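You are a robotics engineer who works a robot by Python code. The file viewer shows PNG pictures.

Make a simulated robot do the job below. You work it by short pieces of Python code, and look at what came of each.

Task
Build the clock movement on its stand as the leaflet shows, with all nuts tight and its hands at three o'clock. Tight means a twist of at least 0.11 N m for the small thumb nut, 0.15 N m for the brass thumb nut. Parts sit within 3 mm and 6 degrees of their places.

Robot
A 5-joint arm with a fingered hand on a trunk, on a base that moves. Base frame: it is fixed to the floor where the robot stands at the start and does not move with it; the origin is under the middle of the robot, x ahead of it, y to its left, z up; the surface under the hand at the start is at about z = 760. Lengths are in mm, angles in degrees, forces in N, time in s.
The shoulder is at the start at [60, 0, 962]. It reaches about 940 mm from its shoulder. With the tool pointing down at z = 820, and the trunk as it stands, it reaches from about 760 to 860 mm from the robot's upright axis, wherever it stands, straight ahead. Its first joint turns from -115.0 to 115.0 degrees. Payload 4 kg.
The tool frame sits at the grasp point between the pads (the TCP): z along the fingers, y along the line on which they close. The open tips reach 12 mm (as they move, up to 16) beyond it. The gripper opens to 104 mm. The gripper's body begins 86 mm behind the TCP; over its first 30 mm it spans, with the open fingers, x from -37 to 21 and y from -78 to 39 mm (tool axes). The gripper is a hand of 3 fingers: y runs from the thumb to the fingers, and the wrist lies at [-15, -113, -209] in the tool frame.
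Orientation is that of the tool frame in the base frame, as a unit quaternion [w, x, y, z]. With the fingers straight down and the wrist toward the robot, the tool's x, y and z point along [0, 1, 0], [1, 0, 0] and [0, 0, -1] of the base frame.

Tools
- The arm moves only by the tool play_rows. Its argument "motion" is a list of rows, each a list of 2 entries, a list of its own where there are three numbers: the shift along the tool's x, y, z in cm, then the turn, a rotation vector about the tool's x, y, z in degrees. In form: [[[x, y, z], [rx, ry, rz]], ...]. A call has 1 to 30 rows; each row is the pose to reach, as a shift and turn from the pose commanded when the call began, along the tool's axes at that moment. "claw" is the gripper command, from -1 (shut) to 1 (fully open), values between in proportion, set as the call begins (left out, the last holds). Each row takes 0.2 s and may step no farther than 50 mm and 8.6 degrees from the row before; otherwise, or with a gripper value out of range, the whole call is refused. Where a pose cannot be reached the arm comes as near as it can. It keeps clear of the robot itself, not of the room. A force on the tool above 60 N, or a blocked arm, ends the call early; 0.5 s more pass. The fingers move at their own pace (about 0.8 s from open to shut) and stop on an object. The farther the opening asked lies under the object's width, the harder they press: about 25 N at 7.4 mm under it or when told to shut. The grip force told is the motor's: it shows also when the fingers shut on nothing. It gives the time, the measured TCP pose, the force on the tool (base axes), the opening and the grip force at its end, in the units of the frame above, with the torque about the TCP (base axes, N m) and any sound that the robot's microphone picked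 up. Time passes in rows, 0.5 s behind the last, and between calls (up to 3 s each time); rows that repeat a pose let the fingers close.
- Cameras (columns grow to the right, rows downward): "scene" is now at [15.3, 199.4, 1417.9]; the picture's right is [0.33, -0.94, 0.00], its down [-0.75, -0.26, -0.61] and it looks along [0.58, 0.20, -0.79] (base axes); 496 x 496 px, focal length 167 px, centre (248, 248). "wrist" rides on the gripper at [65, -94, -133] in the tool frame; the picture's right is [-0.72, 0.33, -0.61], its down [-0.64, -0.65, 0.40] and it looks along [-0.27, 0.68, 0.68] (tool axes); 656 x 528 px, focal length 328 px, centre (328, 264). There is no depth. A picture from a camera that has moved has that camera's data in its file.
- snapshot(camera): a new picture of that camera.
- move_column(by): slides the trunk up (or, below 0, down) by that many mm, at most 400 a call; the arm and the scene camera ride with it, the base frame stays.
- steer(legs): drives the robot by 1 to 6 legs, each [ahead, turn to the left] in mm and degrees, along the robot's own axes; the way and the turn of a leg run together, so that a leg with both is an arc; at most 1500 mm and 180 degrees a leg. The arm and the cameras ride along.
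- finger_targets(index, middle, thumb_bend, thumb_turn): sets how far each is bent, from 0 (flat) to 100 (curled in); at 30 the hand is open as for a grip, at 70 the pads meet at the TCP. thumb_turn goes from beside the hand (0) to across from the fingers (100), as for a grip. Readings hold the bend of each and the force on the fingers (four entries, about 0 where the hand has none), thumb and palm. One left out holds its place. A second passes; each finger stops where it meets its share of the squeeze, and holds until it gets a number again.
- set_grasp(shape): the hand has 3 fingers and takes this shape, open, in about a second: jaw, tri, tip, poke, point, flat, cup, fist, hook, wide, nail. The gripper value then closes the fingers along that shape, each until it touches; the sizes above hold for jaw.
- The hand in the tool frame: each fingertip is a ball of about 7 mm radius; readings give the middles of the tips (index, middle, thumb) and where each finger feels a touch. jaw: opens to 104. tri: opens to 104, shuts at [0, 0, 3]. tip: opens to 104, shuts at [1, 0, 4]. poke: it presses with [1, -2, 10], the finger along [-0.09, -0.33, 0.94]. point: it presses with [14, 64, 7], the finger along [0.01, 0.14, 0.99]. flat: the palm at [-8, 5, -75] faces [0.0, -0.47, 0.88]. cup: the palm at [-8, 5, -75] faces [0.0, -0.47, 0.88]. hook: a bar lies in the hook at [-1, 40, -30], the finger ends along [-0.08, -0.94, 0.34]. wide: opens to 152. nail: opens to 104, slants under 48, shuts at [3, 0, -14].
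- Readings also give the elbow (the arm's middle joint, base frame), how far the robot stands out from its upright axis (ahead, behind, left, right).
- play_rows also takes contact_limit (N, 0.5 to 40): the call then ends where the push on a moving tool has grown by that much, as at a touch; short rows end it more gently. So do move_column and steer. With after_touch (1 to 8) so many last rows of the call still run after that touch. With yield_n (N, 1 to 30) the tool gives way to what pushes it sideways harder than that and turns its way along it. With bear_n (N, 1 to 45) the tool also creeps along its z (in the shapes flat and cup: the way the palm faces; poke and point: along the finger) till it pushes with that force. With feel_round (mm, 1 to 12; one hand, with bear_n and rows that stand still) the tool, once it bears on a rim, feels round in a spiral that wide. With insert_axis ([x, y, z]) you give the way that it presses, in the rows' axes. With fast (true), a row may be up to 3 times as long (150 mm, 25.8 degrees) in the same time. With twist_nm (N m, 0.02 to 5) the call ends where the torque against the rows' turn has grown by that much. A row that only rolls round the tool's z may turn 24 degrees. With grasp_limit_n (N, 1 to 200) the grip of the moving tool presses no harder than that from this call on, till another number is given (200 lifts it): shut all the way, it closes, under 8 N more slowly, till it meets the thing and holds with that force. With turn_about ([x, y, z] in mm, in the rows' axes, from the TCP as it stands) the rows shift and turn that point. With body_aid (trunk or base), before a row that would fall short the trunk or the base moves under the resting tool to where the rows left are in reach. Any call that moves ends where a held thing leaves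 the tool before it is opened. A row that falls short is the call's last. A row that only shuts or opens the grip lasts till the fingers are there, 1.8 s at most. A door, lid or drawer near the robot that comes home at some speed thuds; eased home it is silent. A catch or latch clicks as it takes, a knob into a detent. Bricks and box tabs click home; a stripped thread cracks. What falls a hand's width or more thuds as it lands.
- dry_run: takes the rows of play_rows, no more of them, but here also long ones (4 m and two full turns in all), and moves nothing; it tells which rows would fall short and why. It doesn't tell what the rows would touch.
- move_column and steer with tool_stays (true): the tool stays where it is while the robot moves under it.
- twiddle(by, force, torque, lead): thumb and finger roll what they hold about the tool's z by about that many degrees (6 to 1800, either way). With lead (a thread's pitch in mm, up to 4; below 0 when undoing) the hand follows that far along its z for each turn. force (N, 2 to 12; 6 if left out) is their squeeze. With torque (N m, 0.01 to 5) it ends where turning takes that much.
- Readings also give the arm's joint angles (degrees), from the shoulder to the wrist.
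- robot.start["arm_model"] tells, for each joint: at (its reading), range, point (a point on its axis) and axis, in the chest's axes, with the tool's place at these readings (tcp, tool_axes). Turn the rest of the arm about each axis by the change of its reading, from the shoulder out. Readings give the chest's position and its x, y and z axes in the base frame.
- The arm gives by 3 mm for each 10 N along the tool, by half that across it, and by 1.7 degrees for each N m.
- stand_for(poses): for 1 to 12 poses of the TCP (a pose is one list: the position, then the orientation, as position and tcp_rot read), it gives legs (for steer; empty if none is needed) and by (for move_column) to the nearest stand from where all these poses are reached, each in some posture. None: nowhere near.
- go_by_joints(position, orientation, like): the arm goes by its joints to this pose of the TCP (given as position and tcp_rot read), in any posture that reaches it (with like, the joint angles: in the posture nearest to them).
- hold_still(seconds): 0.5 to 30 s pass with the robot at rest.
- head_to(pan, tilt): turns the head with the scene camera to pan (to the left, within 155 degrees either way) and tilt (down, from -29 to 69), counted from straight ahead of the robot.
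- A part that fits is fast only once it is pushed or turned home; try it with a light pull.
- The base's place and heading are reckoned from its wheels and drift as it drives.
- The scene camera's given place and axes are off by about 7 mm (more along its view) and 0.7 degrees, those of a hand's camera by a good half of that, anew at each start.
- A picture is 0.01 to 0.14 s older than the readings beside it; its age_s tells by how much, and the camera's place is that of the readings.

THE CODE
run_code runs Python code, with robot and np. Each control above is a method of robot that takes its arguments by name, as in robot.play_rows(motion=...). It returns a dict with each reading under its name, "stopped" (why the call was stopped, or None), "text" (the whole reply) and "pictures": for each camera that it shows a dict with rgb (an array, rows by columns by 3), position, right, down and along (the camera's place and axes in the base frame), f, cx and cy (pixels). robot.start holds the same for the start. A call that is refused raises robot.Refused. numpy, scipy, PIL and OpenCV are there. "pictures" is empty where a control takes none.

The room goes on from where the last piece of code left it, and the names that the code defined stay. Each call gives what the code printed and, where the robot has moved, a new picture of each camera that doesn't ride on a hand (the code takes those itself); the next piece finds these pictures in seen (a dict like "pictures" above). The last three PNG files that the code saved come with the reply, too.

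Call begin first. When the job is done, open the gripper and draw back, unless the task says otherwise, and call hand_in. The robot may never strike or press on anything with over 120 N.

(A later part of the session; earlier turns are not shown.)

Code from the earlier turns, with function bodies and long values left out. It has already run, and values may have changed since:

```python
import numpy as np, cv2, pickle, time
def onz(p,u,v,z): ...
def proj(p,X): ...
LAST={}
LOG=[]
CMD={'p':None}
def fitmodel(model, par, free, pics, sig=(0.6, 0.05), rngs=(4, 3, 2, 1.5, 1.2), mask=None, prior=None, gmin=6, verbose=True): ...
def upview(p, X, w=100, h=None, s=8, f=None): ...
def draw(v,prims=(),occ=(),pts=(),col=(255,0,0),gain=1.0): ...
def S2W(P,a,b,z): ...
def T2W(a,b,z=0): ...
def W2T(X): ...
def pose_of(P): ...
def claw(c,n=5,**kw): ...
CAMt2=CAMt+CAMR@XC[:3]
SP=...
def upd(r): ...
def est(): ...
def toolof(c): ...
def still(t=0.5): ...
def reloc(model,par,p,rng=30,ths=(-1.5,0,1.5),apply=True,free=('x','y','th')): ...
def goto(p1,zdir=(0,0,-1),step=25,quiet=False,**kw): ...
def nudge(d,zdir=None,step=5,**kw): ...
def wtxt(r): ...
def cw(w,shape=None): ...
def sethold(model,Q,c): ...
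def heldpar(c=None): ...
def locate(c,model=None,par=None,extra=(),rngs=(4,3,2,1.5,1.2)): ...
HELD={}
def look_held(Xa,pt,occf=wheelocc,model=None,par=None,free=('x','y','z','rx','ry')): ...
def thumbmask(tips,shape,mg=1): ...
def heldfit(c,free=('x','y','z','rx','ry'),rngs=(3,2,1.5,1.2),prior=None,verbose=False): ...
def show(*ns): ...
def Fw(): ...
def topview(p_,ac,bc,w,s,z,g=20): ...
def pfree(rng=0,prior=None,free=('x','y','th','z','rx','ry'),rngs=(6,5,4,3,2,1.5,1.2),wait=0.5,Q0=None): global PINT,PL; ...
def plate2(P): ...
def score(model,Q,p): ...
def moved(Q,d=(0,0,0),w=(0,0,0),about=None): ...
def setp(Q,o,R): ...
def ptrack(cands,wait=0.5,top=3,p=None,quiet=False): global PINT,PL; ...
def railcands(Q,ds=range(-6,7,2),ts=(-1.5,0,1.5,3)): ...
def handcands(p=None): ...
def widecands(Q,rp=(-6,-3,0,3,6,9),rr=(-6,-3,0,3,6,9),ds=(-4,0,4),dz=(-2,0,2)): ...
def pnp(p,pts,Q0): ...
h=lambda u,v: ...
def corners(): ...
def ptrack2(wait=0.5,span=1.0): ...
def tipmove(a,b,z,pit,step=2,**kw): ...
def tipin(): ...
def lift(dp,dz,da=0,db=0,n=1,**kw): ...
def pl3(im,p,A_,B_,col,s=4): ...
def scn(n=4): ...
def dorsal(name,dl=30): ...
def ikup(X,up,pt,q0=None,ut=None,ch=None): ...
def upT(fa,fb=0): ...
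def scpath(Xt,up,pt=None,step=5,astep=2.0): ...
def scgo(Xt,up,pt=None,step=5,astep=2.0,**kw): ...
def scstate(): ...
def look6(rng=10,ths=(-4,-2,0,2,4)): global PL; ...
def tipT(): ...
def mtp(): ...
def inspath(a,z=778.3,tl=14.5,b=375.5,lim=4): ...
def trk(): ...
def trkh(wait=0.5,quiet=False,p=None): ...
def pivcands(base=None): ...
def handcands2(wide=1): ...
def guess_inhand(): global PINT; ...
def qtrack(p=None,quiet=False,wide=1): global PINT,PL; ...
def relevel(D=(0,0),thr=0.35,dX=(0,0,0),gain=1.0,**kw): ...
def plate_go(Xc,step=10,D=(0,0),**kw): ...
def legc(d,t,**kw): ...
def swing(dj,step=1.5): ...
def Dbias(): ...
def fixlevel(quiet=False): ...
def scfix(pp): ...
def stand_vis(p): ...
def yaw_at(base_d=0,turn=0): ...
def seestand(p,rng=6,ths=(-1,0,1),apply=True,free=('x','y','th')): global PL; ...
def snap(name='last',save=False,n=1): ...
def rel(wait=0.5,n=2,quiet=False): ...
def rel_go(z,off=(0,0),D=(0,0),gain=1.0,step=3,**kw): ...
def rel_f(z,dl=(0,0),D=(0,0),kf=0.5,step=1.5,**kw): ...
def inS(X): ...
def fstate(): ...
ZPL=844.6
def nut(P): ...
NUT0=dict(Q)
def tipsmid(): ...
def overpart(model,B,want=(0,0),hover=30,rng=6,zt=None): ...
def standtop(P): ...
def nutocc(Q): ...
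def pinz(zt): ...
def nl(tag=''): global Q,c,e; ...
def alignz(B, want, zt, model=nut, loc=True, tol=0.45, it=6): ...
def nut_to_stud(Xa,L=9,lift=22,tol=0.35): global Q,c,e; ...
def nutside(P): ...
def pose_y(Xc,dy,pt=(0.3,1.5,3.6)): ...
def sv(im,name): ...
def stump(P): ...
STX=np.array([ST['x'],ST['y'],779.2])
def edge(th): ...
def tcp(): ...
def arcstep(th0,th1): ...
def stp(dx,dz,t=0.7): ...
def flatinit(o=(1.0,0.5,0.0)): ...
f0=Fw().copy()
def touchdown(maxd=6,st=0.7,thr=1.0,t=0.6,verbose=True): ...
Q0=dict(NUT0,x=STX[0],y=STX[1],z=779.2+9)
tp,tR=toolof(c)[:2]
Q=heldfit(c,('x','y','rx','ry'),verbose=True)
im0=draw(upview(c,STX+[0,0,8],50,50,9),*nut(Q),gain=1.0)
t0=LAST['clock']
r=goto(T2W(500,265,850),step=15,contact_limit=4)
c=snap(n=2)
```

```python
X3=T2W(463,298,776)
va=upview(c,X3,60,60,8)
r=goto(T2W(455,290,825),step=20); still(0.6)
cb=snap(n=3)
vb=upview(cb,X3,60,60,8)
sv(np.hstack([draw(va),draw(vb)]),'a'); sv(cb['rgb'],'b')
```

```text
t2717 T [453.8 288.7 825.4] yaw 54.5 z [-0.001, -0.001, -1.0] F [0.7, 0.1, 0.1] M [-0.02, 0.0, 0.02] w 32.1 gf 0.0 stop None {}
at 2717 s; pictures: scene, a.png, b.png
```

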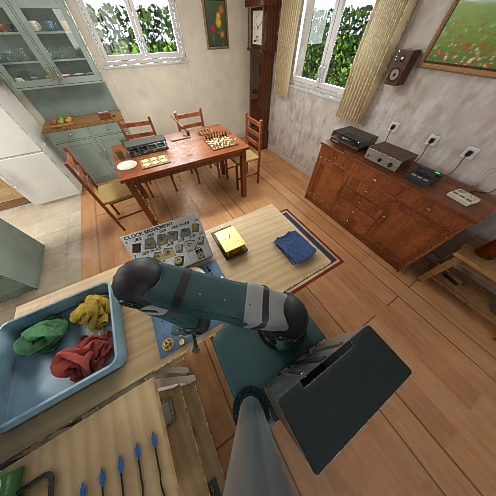

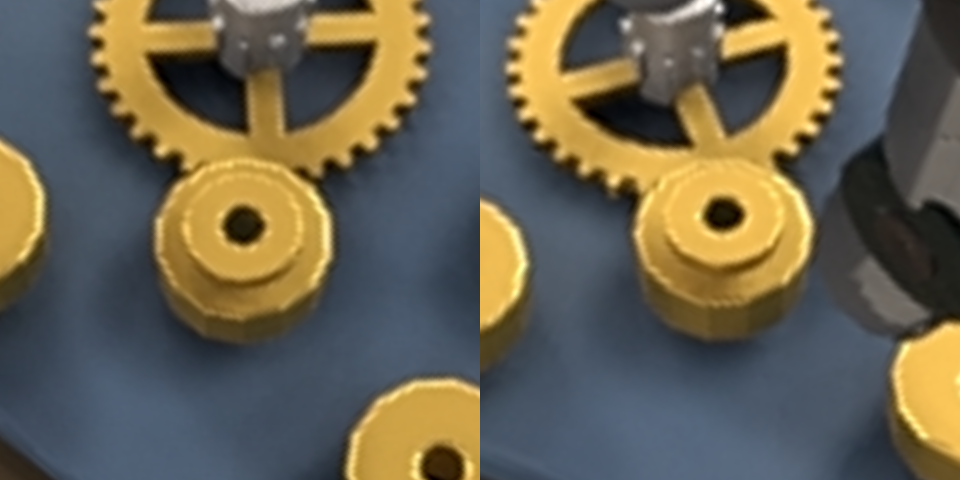

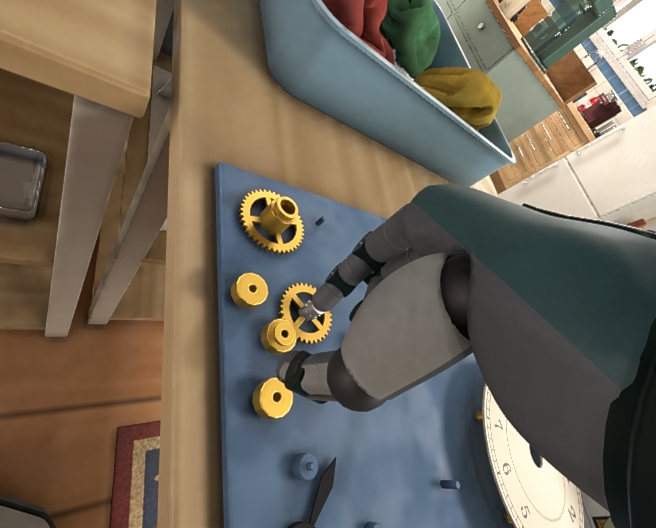

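```python
def nutinv(P):
    o=np.array([P['x'],P['y'],0.]); I=np.eye(3); z=lambda h:o+[0,0,h]
    pr=[('circ',z(P['zt']),P['rc'],24,I),('circ',z(P['zt']),P['rb'],14,I),('circ',z(P['zh']),P['r'],36,I),('near',z(P['zb']),P['r'],14,I),('near',z(P['zh']),P['rc'],10,I)]
    return pr,[(P['x'],P['y'],P['zh']+0.5,P['zt']-0.2,P['rc']-0.3)]
X=onz(cb,285,334,779.3); print(W2T(X))
P=dict(x=X[0],y=X[1],zt=779.3,zh=776.3,zb=767.3,rc=7.2,rb=2.6,r=11.0)
P,cs=fitmodel(nutinv,P,('x','y'),[c,cb],sig=(0.6,0.05),rngs=(4,3,2))
P,cs=fitmodel(nutinv,P,('x','y','zt','zh','zb','rc','rb','r'),[c,cb],sig=(0.3,0.03),rngs=(2,1.5,1.2,1))
N3=P
va=upview(cs[0],X3,40,40,12);vb=upview(cs[1],X3,40,40,12)
sv(np.hstack([draw(va,*nutinv(P)),draw(vb,*nutinv(P))]),'a')
for k,ab in (('n1',(456,261.9)),('n2',(444.3,328.1))):
    X=T2W(*ab,779); Q=dict(NUT0,x=X[0],y=X[1],z=779.)
    Q,_=fitmodel(nut,Q,('x','y'),[c,cb],sig=None,rngs=(5,4,3,2))
    Q,_=fitmodel(nut,Q,('x','y','z','r','rb','h'),[c,cb],sig=None,rngs=(3,2,1.5,1.2,1)); print(k,W2T(pose_of(Q)[0]))
```

```text
[464.68 298.04 779.3 ]
n 190 med 0.21 x=305.34(0.46) y=459.14(0.47)
n 184 med 0.14 x=304.34(0.66) y=457.82(0.85) zt=782.46(1.79) zh=779.28(1.82) zb=771.17(1.91) rc=7.24(0.08) rb=2.51(0.07) r=10.90(0.11)
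n 121 med 0.52 x=311.40(0.05) y=420.82(0.05)
n 121 med 0.19 x=310.20(0.13) y=420.06(0.09) z=782.49(0.34) r=10.83(0.05) rb=2.57(0.07) h=8.61(0.27)
n1 [452.7  260.26 782.49]
n 128 med 0.53 x=274.59(0.05) y=477.77(0.06)
n 125 med 0.24 x=274.09(0.08) y=475.89(0.22) z=782.60(0.39) r=10.89(0.06) rb=2.56(0.08) h=8.46(0.28)
n2 [442.04 325.9  782.6 ]
at 2717 s; pictures: a.png
```

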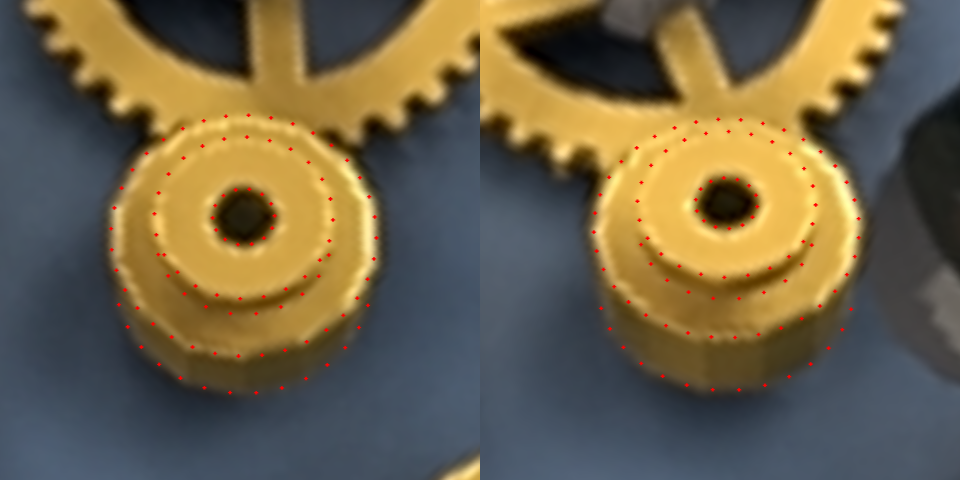

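```python
NUT1=dict(NUT0,r=10.87,rb=2.56,h=8.5); NL_=11.5
def fitnut(c,Q,free=('x','y'),rngs=(4,3,2,1.5,1.2),verbose=False,model=None):
    c2=dict(c); st=c['state']; m=c['mask'].copy()
    u=proj(c,pose_of(Q)[0]); k=np.zeros_like(m); cv2.circle(k,(int(u[0]),int(u[1])),int(Q['r']*1.9+8),255,-1)
    c2['mask']=m|(k&thumbmask(st['fingertips'],st['shape']))
    Q,_=fitmodel(model or nut,Q,list(free),[c2],sig=None,rngs=rngs,verbose=verbose)
    return Q
def intl(c,X):
    tp,tR=toolof(c)[:2]; return tR.T@(np.array(X)-tp)
def overnut(Q,zt,want=(0.6,-0.6),it=2,model=None,tol=0.4):
    # bring nut top centre to tool (want, zt)
    for i in range(it+1):
        still(0.5); c=snap(n=2); Q=fitnut(c,Q,model=model)
        o=intl(c,pose_of(Q)[0]); print('  in tool',o.round(2),'n',len(fitmodel.data[0][1]),'med %.2f'%fitmodel.med)
        e=o-np.array([want[0],want[1],zt])
        if (np.linalg.norm(e[:2])<tol and abs(e[2])<1) or i==it: break
        r=nudge(toolof(c)[1]@e,zdir=(0,0,-1),step=8 if np.linalg.norm(e)>10 else 3,contact_limit=3)
        if r['stopped']: print(r['stopped']); 
    return Q,c
X=T2W(452.7,260.3,782.3); Q=dict(NUT1,x=X[0],y=X[1],z=782.3)
goto(X+[0,0,35],step=15)
Q,c=overnut(Q,14)
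sv(draw(upview(c,pose_of(Q)[0],70,60,10),*nut(Q)),'a')
```

```text
t2718 T [452.  260.1 817.2] yaw 52.0 z [-0.002, -0.001, -1.0] F [0.6, 0.6, 0.8] M [0.01, 0.0, -0.05] w 32.1 gf 0.0 stop None {}
  in tool [-0.6  -0.23 34.65] n 53 med 0.12
  in tool [ 0.24 -1.29 14.47] n 51 med 0.12
  in tool [ 1.22 -0.47 14.34] n 53 med 0.13
at 2722 s; pictures: scene, a.png
```

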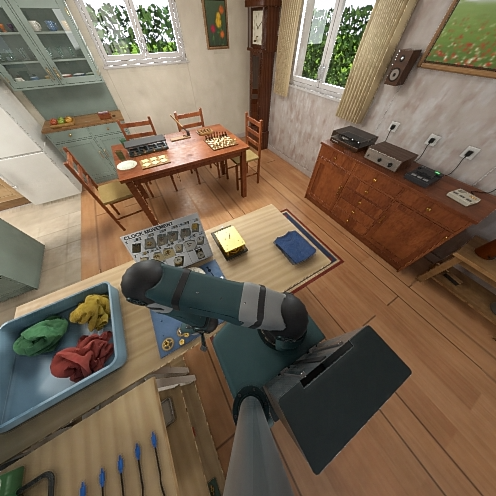

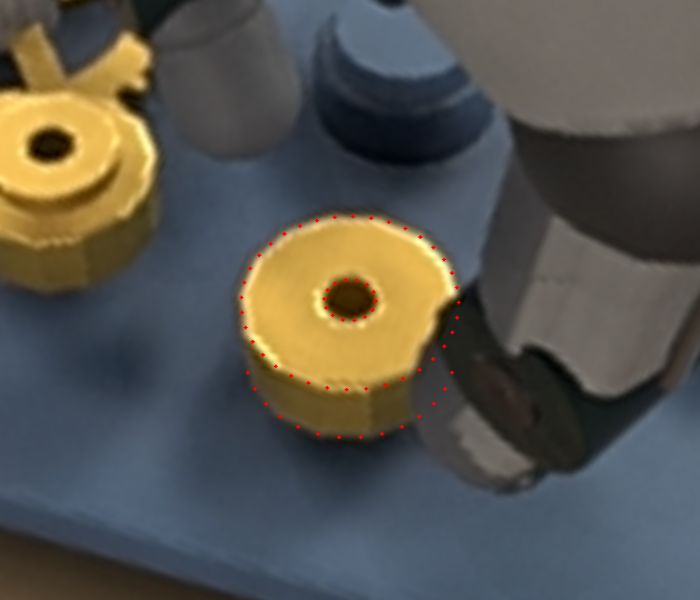

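```python
nudge([0,0,-10],step=4,contact_limit=2.5); still(0.8); f0=Fw().copy(); print(f0)
ok=touchdown(8,0.8,1.2)
print(wtxt(LAST))
c=snap(n=2); Q=fitnut(c,Q); print(intl(c,pose_of(Q)[0]),toolof(c)[0])
sv(draw(upview(c,pose_of(Q)[0],70,60,10),*nut(Q)),'a')
```

```text
[-0.01  0.2  -0.16]
   [453.2 257.4 784.7] [ 0.  -0.4  0.2]
   [453.6 257.5 783.8] [ 0.  -0.6 -0.2]
   [453.6 257.5 783.8] [ 0.2 -0.1  0.1]
   [452.5 258.8 782.9] [-0.3 -0.  -0.1]
   [452.2 257.8 781.7] [-0.1  0.2  2.7]
['ft_force: [0.0, 1.7, 3.2]', 'mean force: [-0.3, 0.33, 2.51]', 'moment: [0.09, -0.01, -0.03]', 'grip_width: 32.7', 'grip_force: 0.0', 'shape: tip', 'bend: [57.0, 93.0, 58.0, 100.0]', 'finger forces: [2.8, 0.0, 0.1, 0.0, 0.0, 0.0]', 'fingertips: [[-0.4, 23.2, 3.5], [-8.7, -3.9, -46.9], [0.4, -22.1, 3.3]]', 'touch: [[2.9, 25.0, 12.5], -, -]']
[ 1.46  0.78 -1.19] [310.35 417.92 781.11]
at 2729 s; pictures: scene, a.png
```

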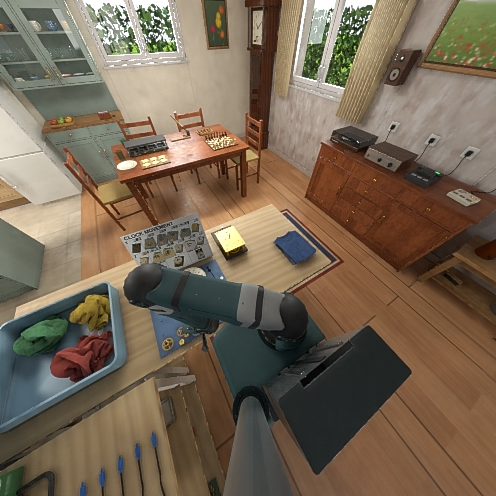

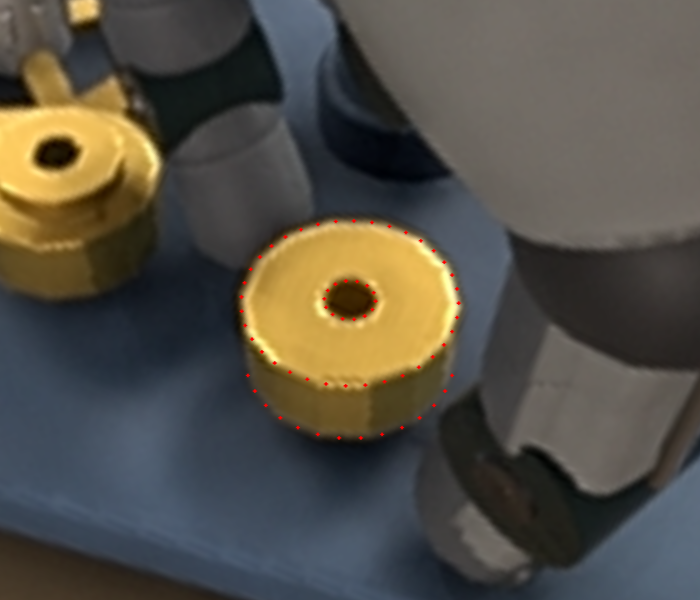

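```python
R=toolof(c)[1]
nudge(R@np.array([0.3,1.0,0])+[0,0,1.0],step=2); still(0.6)
c=snap(n=2); Q['z']=781.3; Q=fitnut(c,Q); print(intl(c,pose_of(Q)[0]),toolof(c)[0],Fw())
r=claw(-1,10,grasp_limit_n=5); still(0.6); print(wtxt(LAST))
c=snap(n=2); Q=fitnut(c,Q); print(intl(c,pose_of(Q)[0]),toolof(c)[0]); sethold(nut,Q,c)
im0=draw(upview(c,pose_of(Q)[0],45,45,10),*nut(Q))
nudge([0,0,8],step=3); still(0.8); print(wtxt(LAST))
c=snap(n=2); Q=heldfit(c,('x','y','rx','ry'),verbose=True); print(HELD['o'],HELD['R'][:,2])
sv(np.hstack([im0,draw(upview(c,pose_of(Q)[0],45,45,10),*nut(Q))]),'a')
```

```text
[ 0.57 -0.51  1.08] [310.97 419.87 782.37] [0.39 0.26 0.17]
['ft_force: [0.1, 0.5, 0.5]', 'mean force: [0.32, 0.32, 0.41]', 'moment: [-0.02, -0.01, 0.0]', 'grip_width: 14.9', 'grip_force: 4.8', 'shape: tip', 'bend: [64.0, 99.0, 63.0, 100.0]', 'finger forces: [4.2, 0.0, 0.1, 0.1, 3.8, 0.0]', 'fingertips: [[1.1, 13.9, 4.1], [-9.0, -2.5, -55.5], [1.0, -17.4, 3.5]]', 'touch: [[-0.1, 8.5, 3.1], -, [-0.9, -11.1, 3.1]]']
[ 0.39 -2.57  1.14] [311.02 419.87 782.43]
['ft_force: [0.0, -0.8, -0.8]', 'mean force: [-0.06, -0.14, -0.07]', 'moment: [-0.03, -0.02, 0.03]', 'grip_width: 17.0', 'grip_force: 5.2', 'shape: tip', 'bend: [64.0, 100.0, 63.0, 100.0]', 'finger forces: [4.3, 0.0, 0.0, 0.0, 4.3, 0.0]', 'fingertips: [[0.0, 14.1, 3.9], [-8.8, -1.5, -57.4], [1.0, -17.4, 3.5]]', 'touch: [[-1.6, 9.9, 4.5], -, [-0.1, -10.4, 2.9]]']
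n 41 med 0.14 x=310.08(0.07) y=417.15(0.10) rx=0.32(1.34) ry=-1.53(0.82)
[ 0.27 -2.17  1.14] [ 0.02 -0.01 -1.  ]
at 2735 s; pictures: scene, a.png
```

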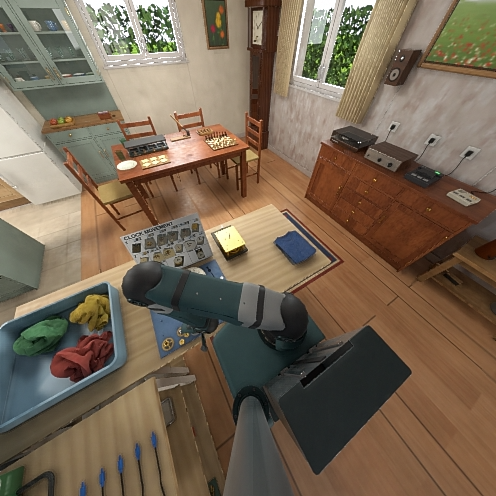

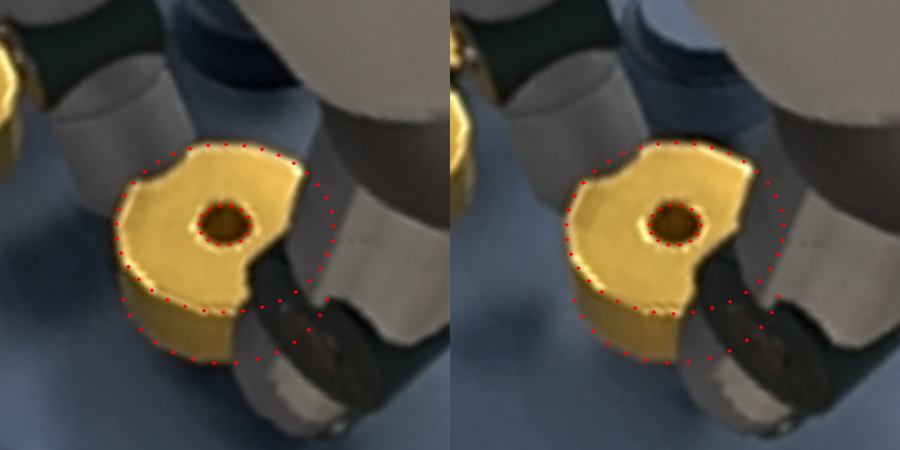

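```python
pinz(3.0); print(HELD['o'])
goto(est()[0]+[0,0,110],step=20)
Xa=S2W(SP,-75,55,859.0)
goto(Xa+[0,0,45],step=35); still(0.8)
print(wtxt(LAST))
for n in ['reloc','locate','standtop','nut_to_stud','servo_step']:
    print('-----',n); show(n)
c=snap(n=2)
sv(draw(upview(c,S2W(SP,-50,30,850),140,110,6),*standtop(SP)),'a')
```

```text
[-0.61 -0.9   3.  ]
t2737 T [452.  258.3 902. ] yaw 52.0 z [-0.0, -0.002, -1.0] F [0.2, 0.5, 0.4] M [-0.02, 0.0, 0.02] w 17.4 gf 4.6 stop None {'touch': [[-0.7, 10.7, 4.3], None, [-0.3, -10.5, 3.1]]}
t2740 T [787.1 -86.8 904.6] yaw -6.7 z [0.0, -0.0, -1.0] F [0.3, -0.9, -0.6] M [-0.01, 0.03, 0.02] w 17.8 gf 5.1 stop None {'touch': [[-0.8, 10.0, 4.0], None, [-1.1, -10.7, 2.1]]}
['ft_force: [-0.5, -0.5, 0.4]', 'mean force: [-0.05, -0.03, -0.18]', 'moment: [0.01, -0.04, -0.03]', 'grip_width: 17.8', 'grip_force: 4.5', 'shape: tip', 'bend: [64.0, 100.0, 62.0, 100.0]', 'finger forces: [4.0, 0.0, 0.1, 0.0, 4.2, 0.0]', 'fingertips: [[0.0, 14.1, 3.9], [-8.8, -1.5, -57.4], [-0.4, -17.0, 2.7]]', 'touch: [[-0.8, 10.2, 3.6], -, [-1.4, -11.1, 1.3]]']
----- reloc
## reloc (model, par, p, rng=30, ths=(-1.5, 0, 1.5), apply=True, free=('x', 'y', 'th')) Q=coarse(model,par,p,rng,ths=ths); Q=fitmodel(model,Q,list(free),[p],sig=None,rngs=(4, 3, 2, 1.5, 1.2))#0; cs=#1; dt=np.array([(par['x']-Q['x']),(par['y']-Q['y']),0]); dth=(par.get('th',0)-Q.get('th',0)); print('shift',W2T(dt),('%.2f'%dth)); ifnot apply ->L504; ab=np.array([Q['x'],Q['y'],0]); shiftG(dth,dt,ab); R=Rz(dth); p.update(mkcam((((R@(p['position']-ab))+ab)+dt),(R@camR(p)))); L504:; return Q 

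----- locate
## locate (c, model=None, par=None, extra=(), rngs=(4, 3, 2, 1.5, 1.2)) if model ->L34; model; L34:; model=stand; if par ->L64; par; L64:; par=SP; m={pr=model(P)#0; oc=#1; return (pr,(list(oc)+list(extra)))}; Q=fitmodel(m,par,[],[c],sig=(1.0, 0.06),rngs=rngs,verbose=False)#0; cs=#1; d=(cs[0]['position']-c['position']); c.update(mkcam(cs[0]['position'],camR(cs[0]))); locate.d=d; locate.n=sum({?; L10:; a=each(.0); YIELD_VALUE ; len(a[1]); ->L10; L52:; ?; return None; RERAISE }<fitmodel.data>); return c 

----- standtop
## standtop (P) dz=P.get('dz',0); R=Rz(P['th']); o=np.array([P['x'],P['y'],dz]); W={return (o+(R@np.array([a,b,z],float)))}; Rp=Rz(P['pth']); Wp={return W(*((Rp@np.array([a,b,z],float))+[P['px'],P['py'],0]),**)}; pr=[]; oc=[]; c=[]+((90.2, 70.25), (-90.2, 70.25), (-90.2, -70.25), (90.2, -70.25)); L232:; k=each(range(4)); app ZPL; app ZPL; pr.append(('seg',Wp(*[]+c[k],**),Wp(*[]+c[((k+1)%4)],**),36)); ->L232; L350:; ?; ifnot EXTRA2['feet'] ->L470; L386:; a=each(((-45, 40), (-45, -40), (55, 0)))#0; b=#1; pr.append(('circ',Wp(a,b,ZPL),2.55,8,R)); ->L386; L466:; ?; L470:; ifnot EXTRA2['mstud'] ->L574; pr.append(('cyl',Wp(0,33.05,846),Wp(0,33.05,858),2.35,5)); L574:; L614:; k=each(PILL.items())#0; a=#1#0; b=#1; X=W(a,b,0); ifnot (k in NUTON) ->L834; oc.append((X[0],X[1],(NUTON[k]-9),NUTON[k],11.5)); pr.append(('circ',W(a,b,NUTON[k]),11.1,20,R)); ->L614; L834:; pr.append(('cyl',W(a,b,846.5),W(a,b,856.5),2.5,7)); ->L614; L910:; ?; ifnot EXTRA2['bellpost'] ->L1094; pr.append(('cyl',W(126.2,0,815),W(126.2,0,833),5.8,6)); pr.append(('cyl',W(126.2,0,838),W(126.2,0,849),2.5,4)); L1094:; ifnot EXTRA2['arb'] ->L1274; pr.append(('cyl',W(0,0,847),W(0,0,873),3.0,10)); pr.append(('cyl',W(0,0,880),W(0,0,891),2.1,5)); L1274:; return (pr,(oc+list(OCC2))) 

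----- nut_to_stud
## nut_to_stud (Xa, L=9, lift=22, tol=0.35) P=levelpose((Xa+[]+(0, 0, 5)),[0,0,-L])#0; R=#1; goto(P,R[(:,2)],step=10,quiet=True); c=servo(*((Xa+[]+(0, 0, 2.5)),[0,0,-L]),**dict(('tol', 'it'):tol,4)+KW)#0; Q=#1; e=#2; e=(e+[]+(0, 0, 2.5)); L194:; i=each(range(8)); r=nudge(np.r_[((-0.6*e[:2]),-1.0)],step=1.2); c=look_held(*(Xa,[0,0,-L]),**{}+KW)#0; Q=#1; e=#2; print('   F',Fw().round(1)); if (Fw()[2]>0.7) ->L436; ->L194; L436:; ?; return None; L440:; ?; return None 

----- servo_step
## servo_step (c, X, pt, gain=1.0, **kw) Pd=levelpose(X,pt)#0; Rd=#1; Pm=toolof(c)#0; Rm=#1; Pc=cmdpose()#0; Rc=#1; z=(Rc[(:,2)]+(gain*(Rd[(:,2)]-Rm[(:,2)]))); return goto(*((Pc+(gain*(Pd-Pm))),z),**dict(('step', 'quiet'):5,True)+kw)
at 2741 s; pictures: scene, a.png
```

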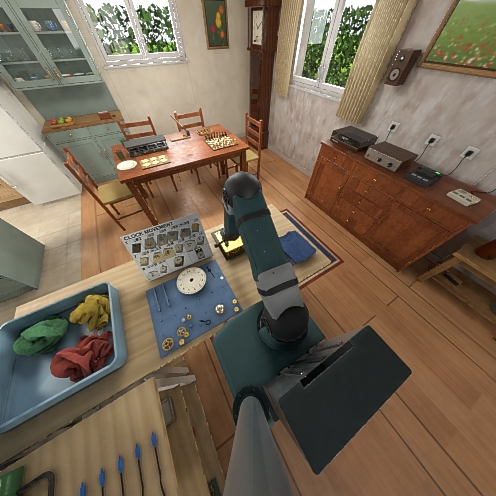

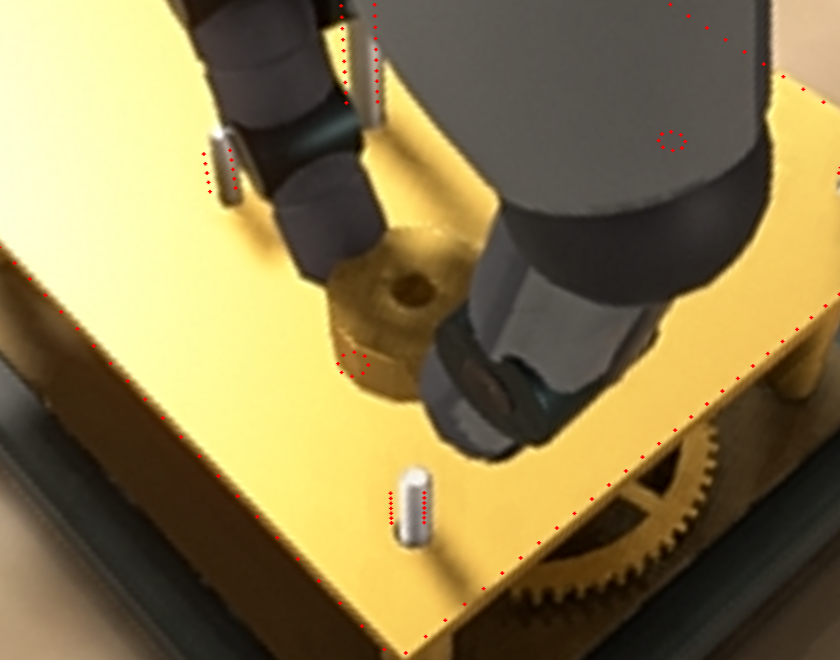

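```python
c=snap(n=4)
OCC2=nutocc(heldpar(c))
Qs=reloc(standtop,SP,c,rng=3,ths=(0,),free=('x','y')); CMD['p']=None
OCC2=[]
locate(c,standtop,SP,extra=nutocc(heldpar(c))); print(locate.d,locate.n,fitmodel.med)
def studm(P):
    o=np.array([P['x'],P['y'],0]); I=np.eye(3)
    return [('cyl',o+[0,0,846],o+[0,0,856],2.5,6),('circ',o+[0,0,P['z']],P['rt'],12,I),('near',o+[0,0,ZPL],2.6,6,I)],[]
v=upview(c,Xa-[0,0,6],24,24,24)
sv(np.hstack([draw(v,gain=0.9),draw(v,*studm(dict(x=Xa[0],y=Xa[1],z=859,rt=1.8)),gain=0.9)]),'a')
```

```text
n 161 med 0.16 x=846.05(0.06) y=214.17(0.05)
shift [0.66 0.9  0.  ] 0.00
[0.12 0.29 0.17] 162 0.10474278002101603
at 2741 s; pictures: a.png
```

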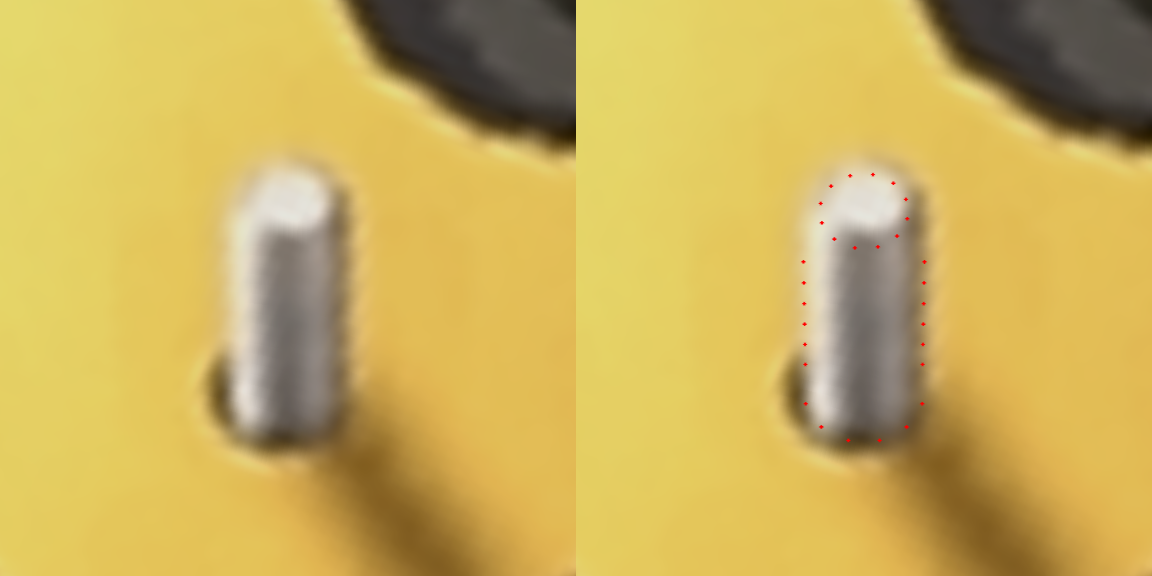

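```python
ZST=859.6; LN=11.6
Xa=S2W(SP,-75,55,ZST)
pinz(2.3)
R=est()[1]; ey=R[:,1].copy(); ey[2]=0; ex=R[:,0].copy(); ex[2]=0
Xo=Xa+4.5*ey
KW=dict(occf=nutocc,model=standtop,par=SP,free=('x','y','rx','ry'))
p=Xo+[0,0,4+LN]-R@HELD['o']
goto(p,step=10,contact_limit=3); 
c,Q,e=look_held(Xo,[0,0,-LN],**KW)
nudge(np.r_[-e[:2],0],step=2); c,Q,e=look_held(Xo,[0,0,-LN],**KW)
still(1.0); f0=Fw().copy(); print(f0)
for i in range(12):
    nudge([0,0,-0.7],step=2); still(0.5); c,Q,e=look_held(Xo,[0,0,-LN],**KW); F=Fw()-f0; print('   F',F.round(2))
    if F[2]>0.8: break
sv(draw(upview(c,Xa,50,50,12),*nut(Q),pts=[Xa]),'a')
```

```text
t2743 T [791.1 -87.1 879.2] yaw -6.8 z [-0.002, 0.0, -1.0] F [-0.7, 0.2, -0.3] M [-0.01, 0.03, 0.01] w 16.9 gf 5.4 stop None {'touch': [[-1.5, 10.6, 4.8], None, [0.0, -10.9, 3.1]]}
 off(T) [-1.03  0.15  4.86] tilt(T) [0.99 0.41] th -82.4 held [-0.8  -1.13  2.3 ] loc [ 0.39  0.59 -0.11] 139 med 0.24
 off(T) [ 0.07 -0.62  4.52] tilt(T) [1.09 0.82] th -82.4 held [-0.98 -1.11  2.3 ] loc [ 0.8   0.21 -0.23] 148 med 0.27
[ 0.02 -0.02 -0.03]
 off(T) [ 1.16 -1.09  4.39] tilt(T) [1.58 1.51] th -82.4 held [-0.83 -0.8   2.3 ] loc [ 0.44  0.4  -0.3 ] 145 med 0.22
   F [ 0.22 -0.03  0.17]
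 off(T) [ 0.32 -0.57  3.36] tilt(T) [2.09 1.78] th -82.4 held [-0.84 -0.79  2.3 ] loc [-0.02  0.03 -0.13] 145 med 0.20
   F [-0.32 -0.37 -0.29]
 off(T) [ 0.19 -0.37  1.63] tilt(T) [1.94 1.92] th -82.4 held [-0.81 -0.78  2.3 ] loc [-0.19 -0.22 -0.27] 141 med 0.19
   F [ 0.18  0.34 -0.39]
 off(T) [ 0.3  -0.36  0.46] tilt(T) [1.85 1.93] th -82.4 held [-0.83 -0.75  2.3 ] loc [0.08 0.07 0.02] 138 med 0.17
   F [0.04 0.11 0.12]
 off(T) [ 0.27 -0.36  0.46] tilt(T) [2.02 1.95] th -82.4 held [-0.83 -0.75  2.3 ] loc [0.1  0.08 0.03] 138 med 0.19
   F [ 0.05 -0.03  0.15]
 off(T) [ 0.87 -0.57  0.03] tilt(T) [1.76 1.39] th -82.4 held [-1.14 -0.25  2.3 ] loc [ 0.2   0.49 -0.28] 129 med 0.20
   F [-0.21 -0.35  1.53]
at 2754 s; pictures: scene, a.png
```

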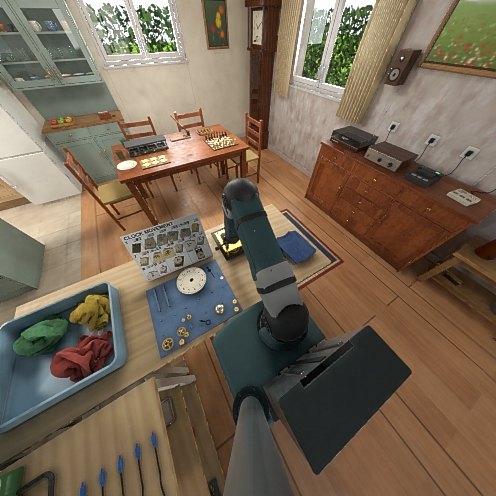

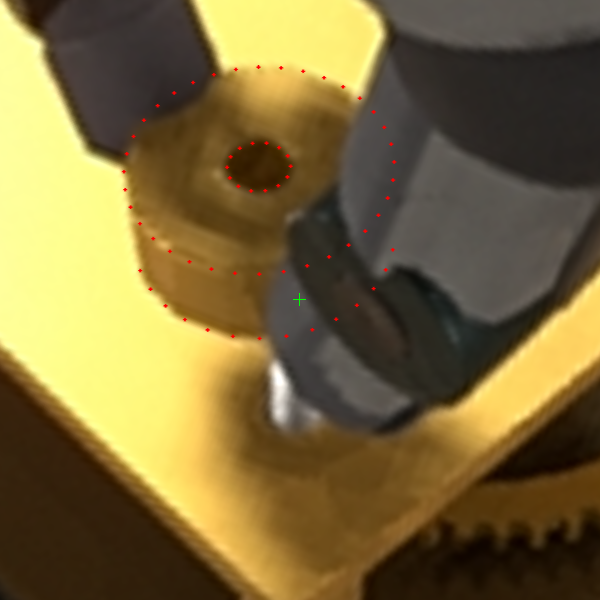

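```python
nudge([0,0,2.5],step=2); still(0.5)
def piny(y=-0.35):
    o=HELD['o']; d=o-CAMt2; HELD['o']=CAMt2+d*(y-CAMt2[1])/d[1]
c,Q,e=look_held(Xa,[0,0,-LN],**KW); piny(); print(HELD['o'])
for i in range(5):
    c,Q,e=look_held(Xa,[0,0,-LN],**KW)
    if np.linalg.norm(e[:2])<0.4: break
    nudge(np.r_[-(0.9 if np.linalg.norm(e[:2])>2 else 0.6)*e[:2],0],step=2.5); still(0.3)
still(0.8); f0=Fw().copy()
for i in range(10):
    nudge(np.r_[-0.5*e[:2],-0.7],step=2); still(0.4); c,Q,e=look_held(Xa,[0,0,-LN],**KW); F=Fw()-f0; print('   F',F.round(2))
    if F[2]>1.2: break
sv(draw(upview(c,Xa,50,50,12),*nut(Q),pts=[Xa]),'a')
```

```text
off(T) [ 4.81 -0.28  2.27] tilt(T) [2.09 0.12] th -82.4 held [-0.7  -0.76  2.3 ] loc [-0.42  0.71 -0.09] 144 med 0.25
[-0.99 -0.35  2.9 ]
 off(T) [ 5.07 -0.03  1.65] tilt(T) [ 1.13 -0.61] th -82.4 held [-0.51 -0.61  2.9 ] loc [-0.52  0.6  -0.12] 143 med 0.24
Traceback (most recent call last):
  File "code313", line 8, in <module>
    nudge(np.r_[-(0.9 if np.linalg.norm(e[:2])>2 else 0.6)*e[:2],0],step=2.5); still(0.3)
                                                                               ~~~~~^^^^^
Refused: 0.3 is not a number from 0.5 to 30
at 2757 s; pictures: scene
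```

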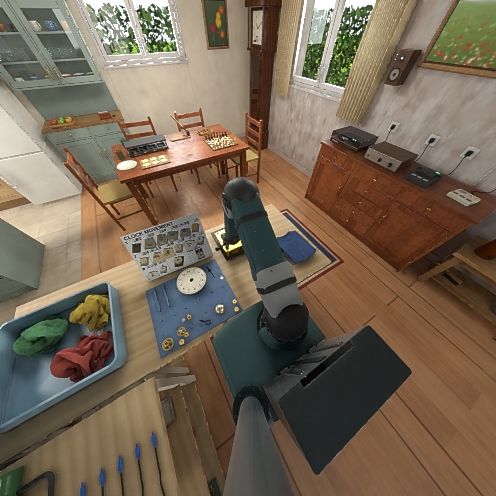

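```python
def centre(Xa,L,tol=0.4,it=5):
    for i in range(it):
        c,Q,e=look_held(Xa,[0,0,-L],**KW)
        if np.linalg.norm(e[:2])<tol: break
        if i<it-1: nudge(np.r_[-(0.9 if np.linalg.norm(e[:2])>2 else 0.6)*e[:2],0],step=2.5)
    return c,Q,e
def lower(Xa,L,e,n=10,thr=1.2,st=0.7):
    for i in range(n):
        nudge(np.r_[-0.5*e[:2],-st],step=2); still(0.5); c,Q,e=look_held(Xa,[0,0,-L],**KW); F=Fw()-f0; print('   F',F.round(2))
        if F[2]>thr: break
    return c,Q,e
c,Q,e=centre(Xa,LN)
still(0.8); f0=Fw().copy()
c,Q,e=lower(Xa,LN,e)
sv(draw(upview(c,Xa,50,50,12),*nut(Q),pts=[Xa]),'a')
```

```text
off(T) [ 0.23 -0.55  1.65] tilt(T) [1.24 1.  ] th -82.4 held [-1.07 -0.36  2.9 ] loc [-0.04  0.48  0.13] 126 med 0.15
 off(T) [-0.07 -1.76  0.81] tilt(T) [1.33 1.56] th -82.4 held [-1.08 -0.36  2.9 ] loc [ 0.04  0.76 -1.1 ] 137 med 0.22
 off(T) [ 0.45 -0.45  1.15] tilt(T) [1.19 1.51] th -82.4 held [-1.05 -0.36  2.9 ] loc [-0.07  0.33 -0.08] 129 med 0.11
 off(T) [-0.22 -0.08  0.69] tilt(T) [1.26 1.33] th -82.3 held [-1.07 -0.33  2.9 ] loc [ 0.34  0.28 -0.71] 133 med 0.18
 off(T) [0.39 0.76 0.47] tilt(T) [1.15 1.47] th -82.3 held [-1.05 -0.35  2.9 ] loc [ 0.23 -0.02 -0.6 ] 134 med 0.16
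   F [ 0.36  0.41 -0.13]
 off(T) [-0.1  -0.07 -0.77] tilt(T) [1.08 1.37] th -82.3 held [-1.06 -0.35  2.9 ] loc [ 0.45  0.14 -0.37] 130 med 0.16
   F [ 0.06 -0.13 -0.17]
 off(T) [-0.16 -0.   -0.7 ] tilt(T) [1.05 1.31] th -82.3 held [-1.06 -0.36  2.9 ] loc [ 0.36  0.14 -0.31] 130 med 0.14
   F [0.35 0.27 0.26]
 off(T) [ 0.7   0.12 -1.93] tilt(T) [0.03 3.44] th -82.3 held [-1.25 -0.31  2.9 ] loc [ 0.67 -0.63 -0.22] 131 med 0.21
   F [ 0.35 -0.02  0.17]
 off(T) [-0.28 -0.24 -2.14] tilt(T) [0.68 4.09] th -82.3 held [-1.18 -0.16  2.9 ] loc [ 0.09  0.2  -0.25] 131 med 0.12
   F [ 0.95 -0.11  0.21]
 off(T) [ 0.43 -0.44 -3.36] tilt(T) [1.17 2.6 ] th -82.3 held [-1.15 -0.19  2.9 ] loc [ 0.19 -0.49 -0.6 ] 130 med 0.17
   F [0.61 0.22 0.19]
 off(T) [ 0.36 -0.27 -4.33] tilt(T) [0.99 2.59] th -82.3 held [-1.2 -0.3  2.9] loc [ 0.51  0.05 -0.19] 130 med 0.14
   F [ 0.48  0.06 -0.19]
 off(T) [-0.24  0.09 -4.44] tilt(T) [1.01 3.29] th -82.3 held [-1.24 -0.22  2.9 ] loc [-0.08  0.31  0.08] 129 med 0.19
   F [ 0.64  0.16 -0.01]
 off(T) [-0.37  0.04 -4.51] tilt(T) [1.22 3.15] th -82.3 held [-1.25 -0.23  2.9 ] loc [-0.13  0.22 -0.  ] 128 med 0.18
   F [0.42 0.12 0.16]
 off(T) [-0.29 -0.1  -5.83] tilt(T) [0.56 4.91] th -82.3 held [-0.83 -0.44  2.9 ] loc [ 0.18 -0.   -0.19] 127 med 0.22
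   F [ 0.68 -0.69 -0.12]
at 2776 s; pictures: scene, a.png
```

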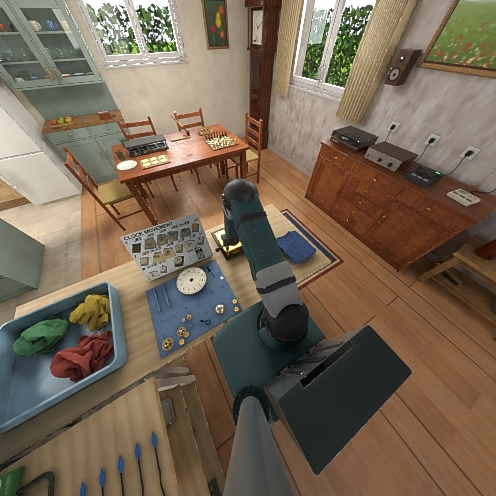

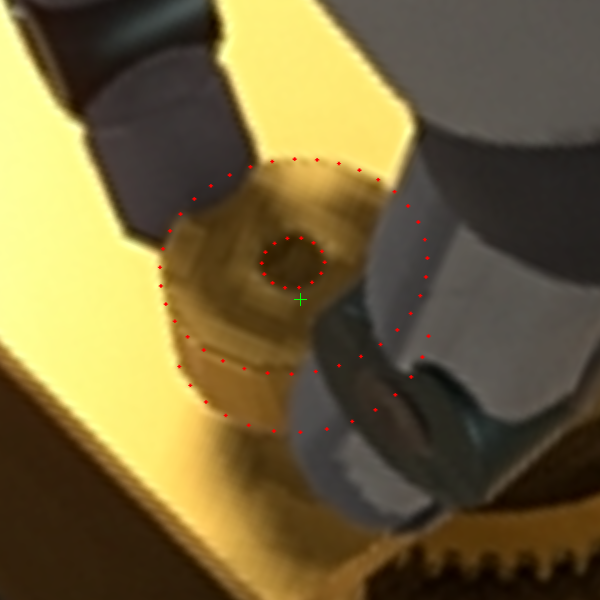

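```python
c,Q,e=lower(Xa,LN,e,n=12,thr=1.5,st=0.8)
print(wtxt(LAST))
sv(draw(upview(c,Xa,50,50,12),*nut(Q),pts=[Xa]),'a')
```

```text
off(T) [-0.28 -0.11 -6.87] tilt(T) [0.06 4.41] th -82.3 held [-0.95 -0.51  2.9 ] loc [ 0.04 -0.   -0.13] 126 med 0.17
   F [ 0.17 -0.19 -0.05]
 off(T) [-0.29 -0.03 -7.01] tilt(T) [1.66 1.13] th -82.3 held [-1.61 -0.19  2.9 ] loc [ 0.07  0.03 -0.17] 128 med 0.29
   F [ 0.65  0.36 -0.08]
 off(T) [-0.15 -0.06 -8.16] tilt(T) [2.05 2.71] th -82.3 held [-1.15 -0.2   2.9 ] loc [-0.1   0.34 -0.05] 127 med 0.29
   F [ 0.35 -0.24  0.09]
 off(T) [-0.31  0.03 -8.11] tilt(T) [2.28 2.96] th -82.3 held [-1.18 -0.33  2.9 ] loc [-0.15  0.45 -0.02] 126 med 0.21
   F [ 0.43 -0.27  0.14]
 off(T) [-0.38 -0.09 -9.37] tilt(T) [2.17 2.88] th -82.3 held [-1.19 -0.42  2.9 ] loc [ 0.39  0.47 -0.15] 123 med 0.23
   F [ 0.44 -0.02 -0.36]
 off(T) [  0.22  -0.23 -10.5 ] tilt(T) [2.76 1.3 ] th -82.3 held [-1.17 -0.44  2.9 ] loc [-0.04  0.21 -0.04] 124 med 0.26
   F [-0.38 -0.18 -0.08]
 off(T) [ -0.46  -0.26 -11.1 ] tilt(T) [4.03 2.92] th -82.3 held [-1.44 -0.54  2.9 ] loc [-0.27  0.02 -0.19] 124 med 0.37
   F [ 0.18 -0.28  0.44]
 off(T) [ -1.29  -0.35 -12.33] tilt(T) [3.95 2.34] th -82.3 held [-1.54 -1.28  2.9 ] loc [ 0.16  0.05 -0.26] 123 med 0.18
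   F [-0.48 -1.03 -0.08]
 off(T) [ -0.84  -0.54 -12.88] tilt(T) [4.17 1.54] th -82.3 held [-2.39 -0.83  2.9 ] loc [0.39 0.04 0.09] 120 med 0.18
   F [-0.64 -1.54  1.76]
['ft_force: [-0.9, -1.5, 1.4]', 'mean force: [-0.29, -1.97, 1.44]', 'moment: [0.01, -0.04, -0.05]', 'grip_width: 15.6', 'grip_force: 4.9', 'shape: tip', 'bend: [64.0, 100.0, 63.0, 100.0]', 'finger forces: [3.5, 0.0, 0.0, 0.0, 4.7, 0.0]', 'fingertips: [[1.3, 14.5, 4.1], [-8.8, -1.5, -57.4], [0.0, -17.6, 2.4]]', 'touch: [[-1.3, 8.8, 3.4], -, [-1.2, -9.8, 3.4]]']
at 2789 s; pictures: scene, a.png
```

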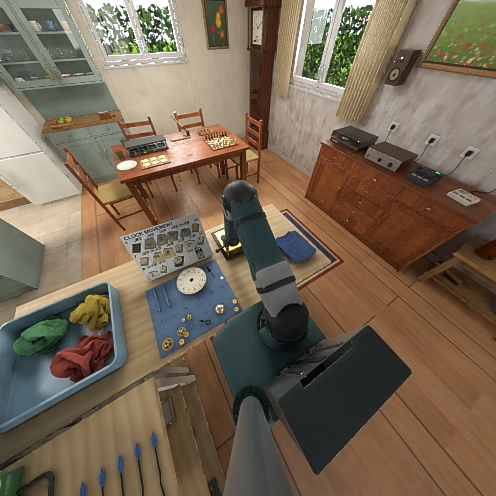

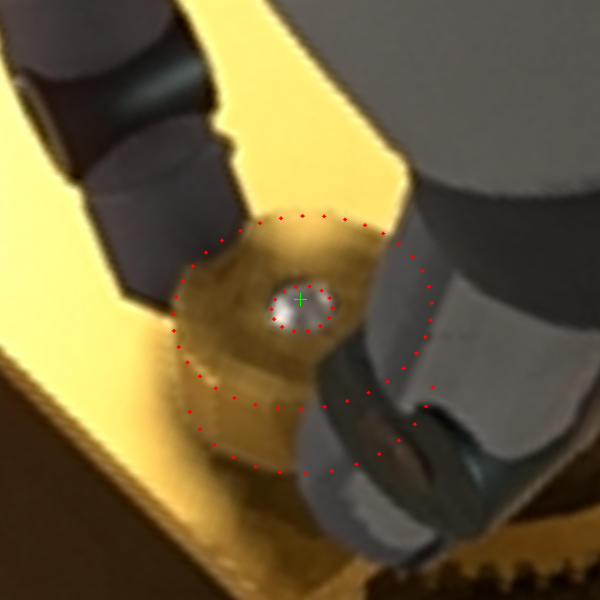

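```python
r=claw(cw(27),4); still(0.5)
def nutonstud(Xa,z0=None,tag='',ret=False):
    c=snap(n=2)
    zt=z0 or nutonstud.z
    Q=dict(NUT1,x=Xa[0],y=Xa[1],z=zt)
    locate(c,standtop,SP,extra=nutocc(Q))
    Q=fitnut(c,Q,free=('z',),rngs=(4,3,2,1.5,1.2))
    Q2=fitnut(c,Q,free=('x','y'),rngs=(1.5,1.2))
    nutonstud.z=Q['z']
    o=intl(c,pose_of(Q)[0])
    print(tag,'nut top %.2f'%Q['z'],'resid',W2T(pose_of(Q2)[0]-pose_of(Q)[0])[:2].round(2),'in tool',o.round(2),'med %.2f'%fitmodel.med,'F',Fw().round(1))
    return c,Q,o
c,Q,o=nutonstud(Xa,858.6)
for i in range(3):
    e=np.array([o[0]-0.0,o[1]+0.4,0]); d=toolof(c)[1]@e; d[2]=(ZPL+14.6)-toolof(c)[0][2]
    if np.linalg.norm(d)<0.6: break
    nudge(d*0.8,zdir=(0,0,-1),step=2); still(0.5); c,Q,o=nutonstud(Xa)
sv(draw(upview(c,Xa,50,50,12),*nut(Q),pts=[Xa]),'a')
```

```text
nut top 858.47 resid [-0.1  -0.09] in tool [-2.56 -1.29  2.09] med 0.20 F [-0.   0.4  0.5]
 nut top 858.64 resid [-0.23 -0.13] in tool [ 0.05 -1.17  0.23] med 0.22 F [-0.3 -0.2  0.4]
 nut top 858.52 resid [-0.19 -0.15] in tool [ 0.02 -1.12  0.39] med 0.23 F [-0.2 -0.3 -0.1]
 nut top 858.58 resid [-0.16 -0.11] in tool [0.39 0.02 1.79] med 0.21 F [-0.  -0.1  0. ]
at 2794 s; pictures: scene, a.png
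```

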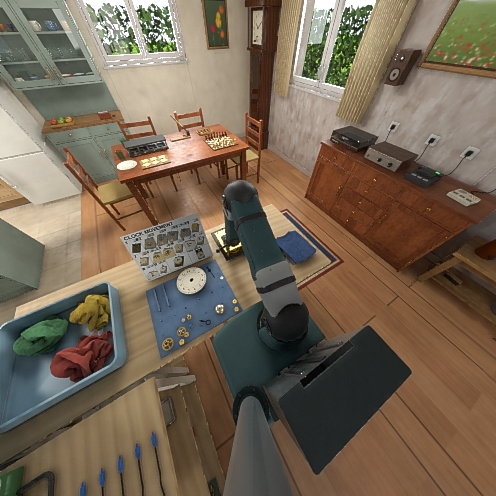

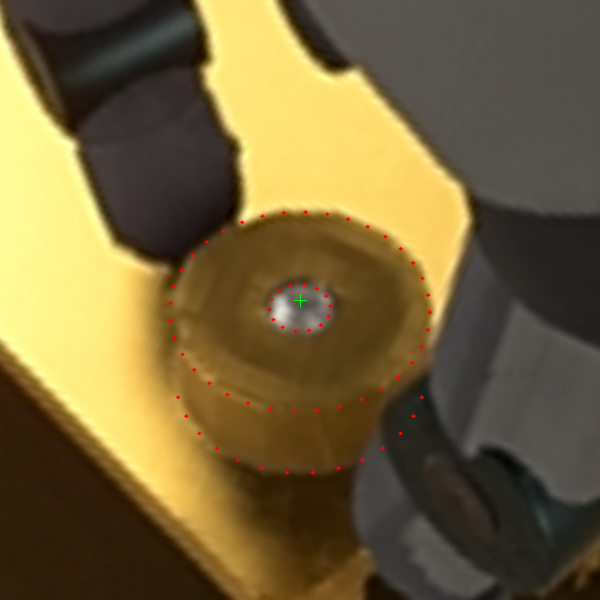

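```python
def twd(**kw):
    t0=LAST['clock']; r=upd(robot.twiddle(**kw)); CMD['p']=None
    print('twiddle',kw,'->',[l for l in r['text'].split('\n') if l.split(':')[0] in ('fingers rolled','strokes','stopped','sound','grip_width','moment','ft_force') or 'heard' in l or 'sound' in l],'t %.1f'%(r['clock']-t0))
    return r
nudge([0,0,-0.8],step=2); still(0.5); c,Q,o=nutonstud(Xa)
im0=draw(upview(c,Xa,40,40,12),*nut(Q))
r=twd(by=360,force=6,torque=0.05)
print(r['text'])
still(0.5); c,Q,o=nutonstud(Xa)
sv(np.hstack([im0,draw(upview(c,Xa,40,40,12),*nut(Q))]),'a')
```

```text
nut top 858.70 resid [-0.15 -0.1 ] in tool [-0.67 -0.32  1.66] med 0.19 F [-0.2 -0.   0.3]
twiddle {'by': 360, 'force': 6, 'torque': 0.05} -> ['ft_force: [0.1, -0.9, 1.1]', 'moment: [0.01, -0.05, -0.01]', 'grip_width: 20.5', 'fingers rolled: 363.0', 'strokes: 10'] t 22.8
clock: 2817.7
position: [793.3, 376.6, 860.4]
tcp_rot: [-0.001, 0.586, 0.81, -0.001]
ft_force: [0.1, -0.9, 1.1]
mean force: [0.43, 0.41, 0.21]
moment: [0.01, -0.05, -0.01]
grip_width: 20.5
grip_force: 0.1
shape: tip
bend: [62.0, 95.0, 65.0, 100.0]
finger forces: [0.0, 0.1, 0.0, 0.0, 0.0, 0.0]
fingertips: [[8.1, 17.5, 4.7], [-7.9, -3.6, -50.0], [-8.6, -18.3, 2.9]]
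joint angles: [7.0, 57.1, 0.0, 107.5, 0.0, -21.4, 0.0]
elbow: [568.8, 288.0, 1399.4]
trunk travel left (down, up): [-761.0, 229.0]
robot x, y, heading: [220.7, 165.5, 25.6]
stands out: [651.0, 286.0, 326.0, 326.0]
chest position: [221.4, 165.4, 1248.6]
chest axes: [[0.905, 0.4254, -0.0001], [-0.4254, 0.905, 0.0], [0.0001, 0.0001, 1.0]]
head pan, tilt: [-30.0, 55.0]
fingers rolled: 363.0
strokes: 10
 nut top 857.85 resid [-0.06 -0.05] in tool [-0.64 -0.3   2.56] med 0.31 F [0.1 0.3 0.1]
at 2818 s; pictures: scene, a.png
```

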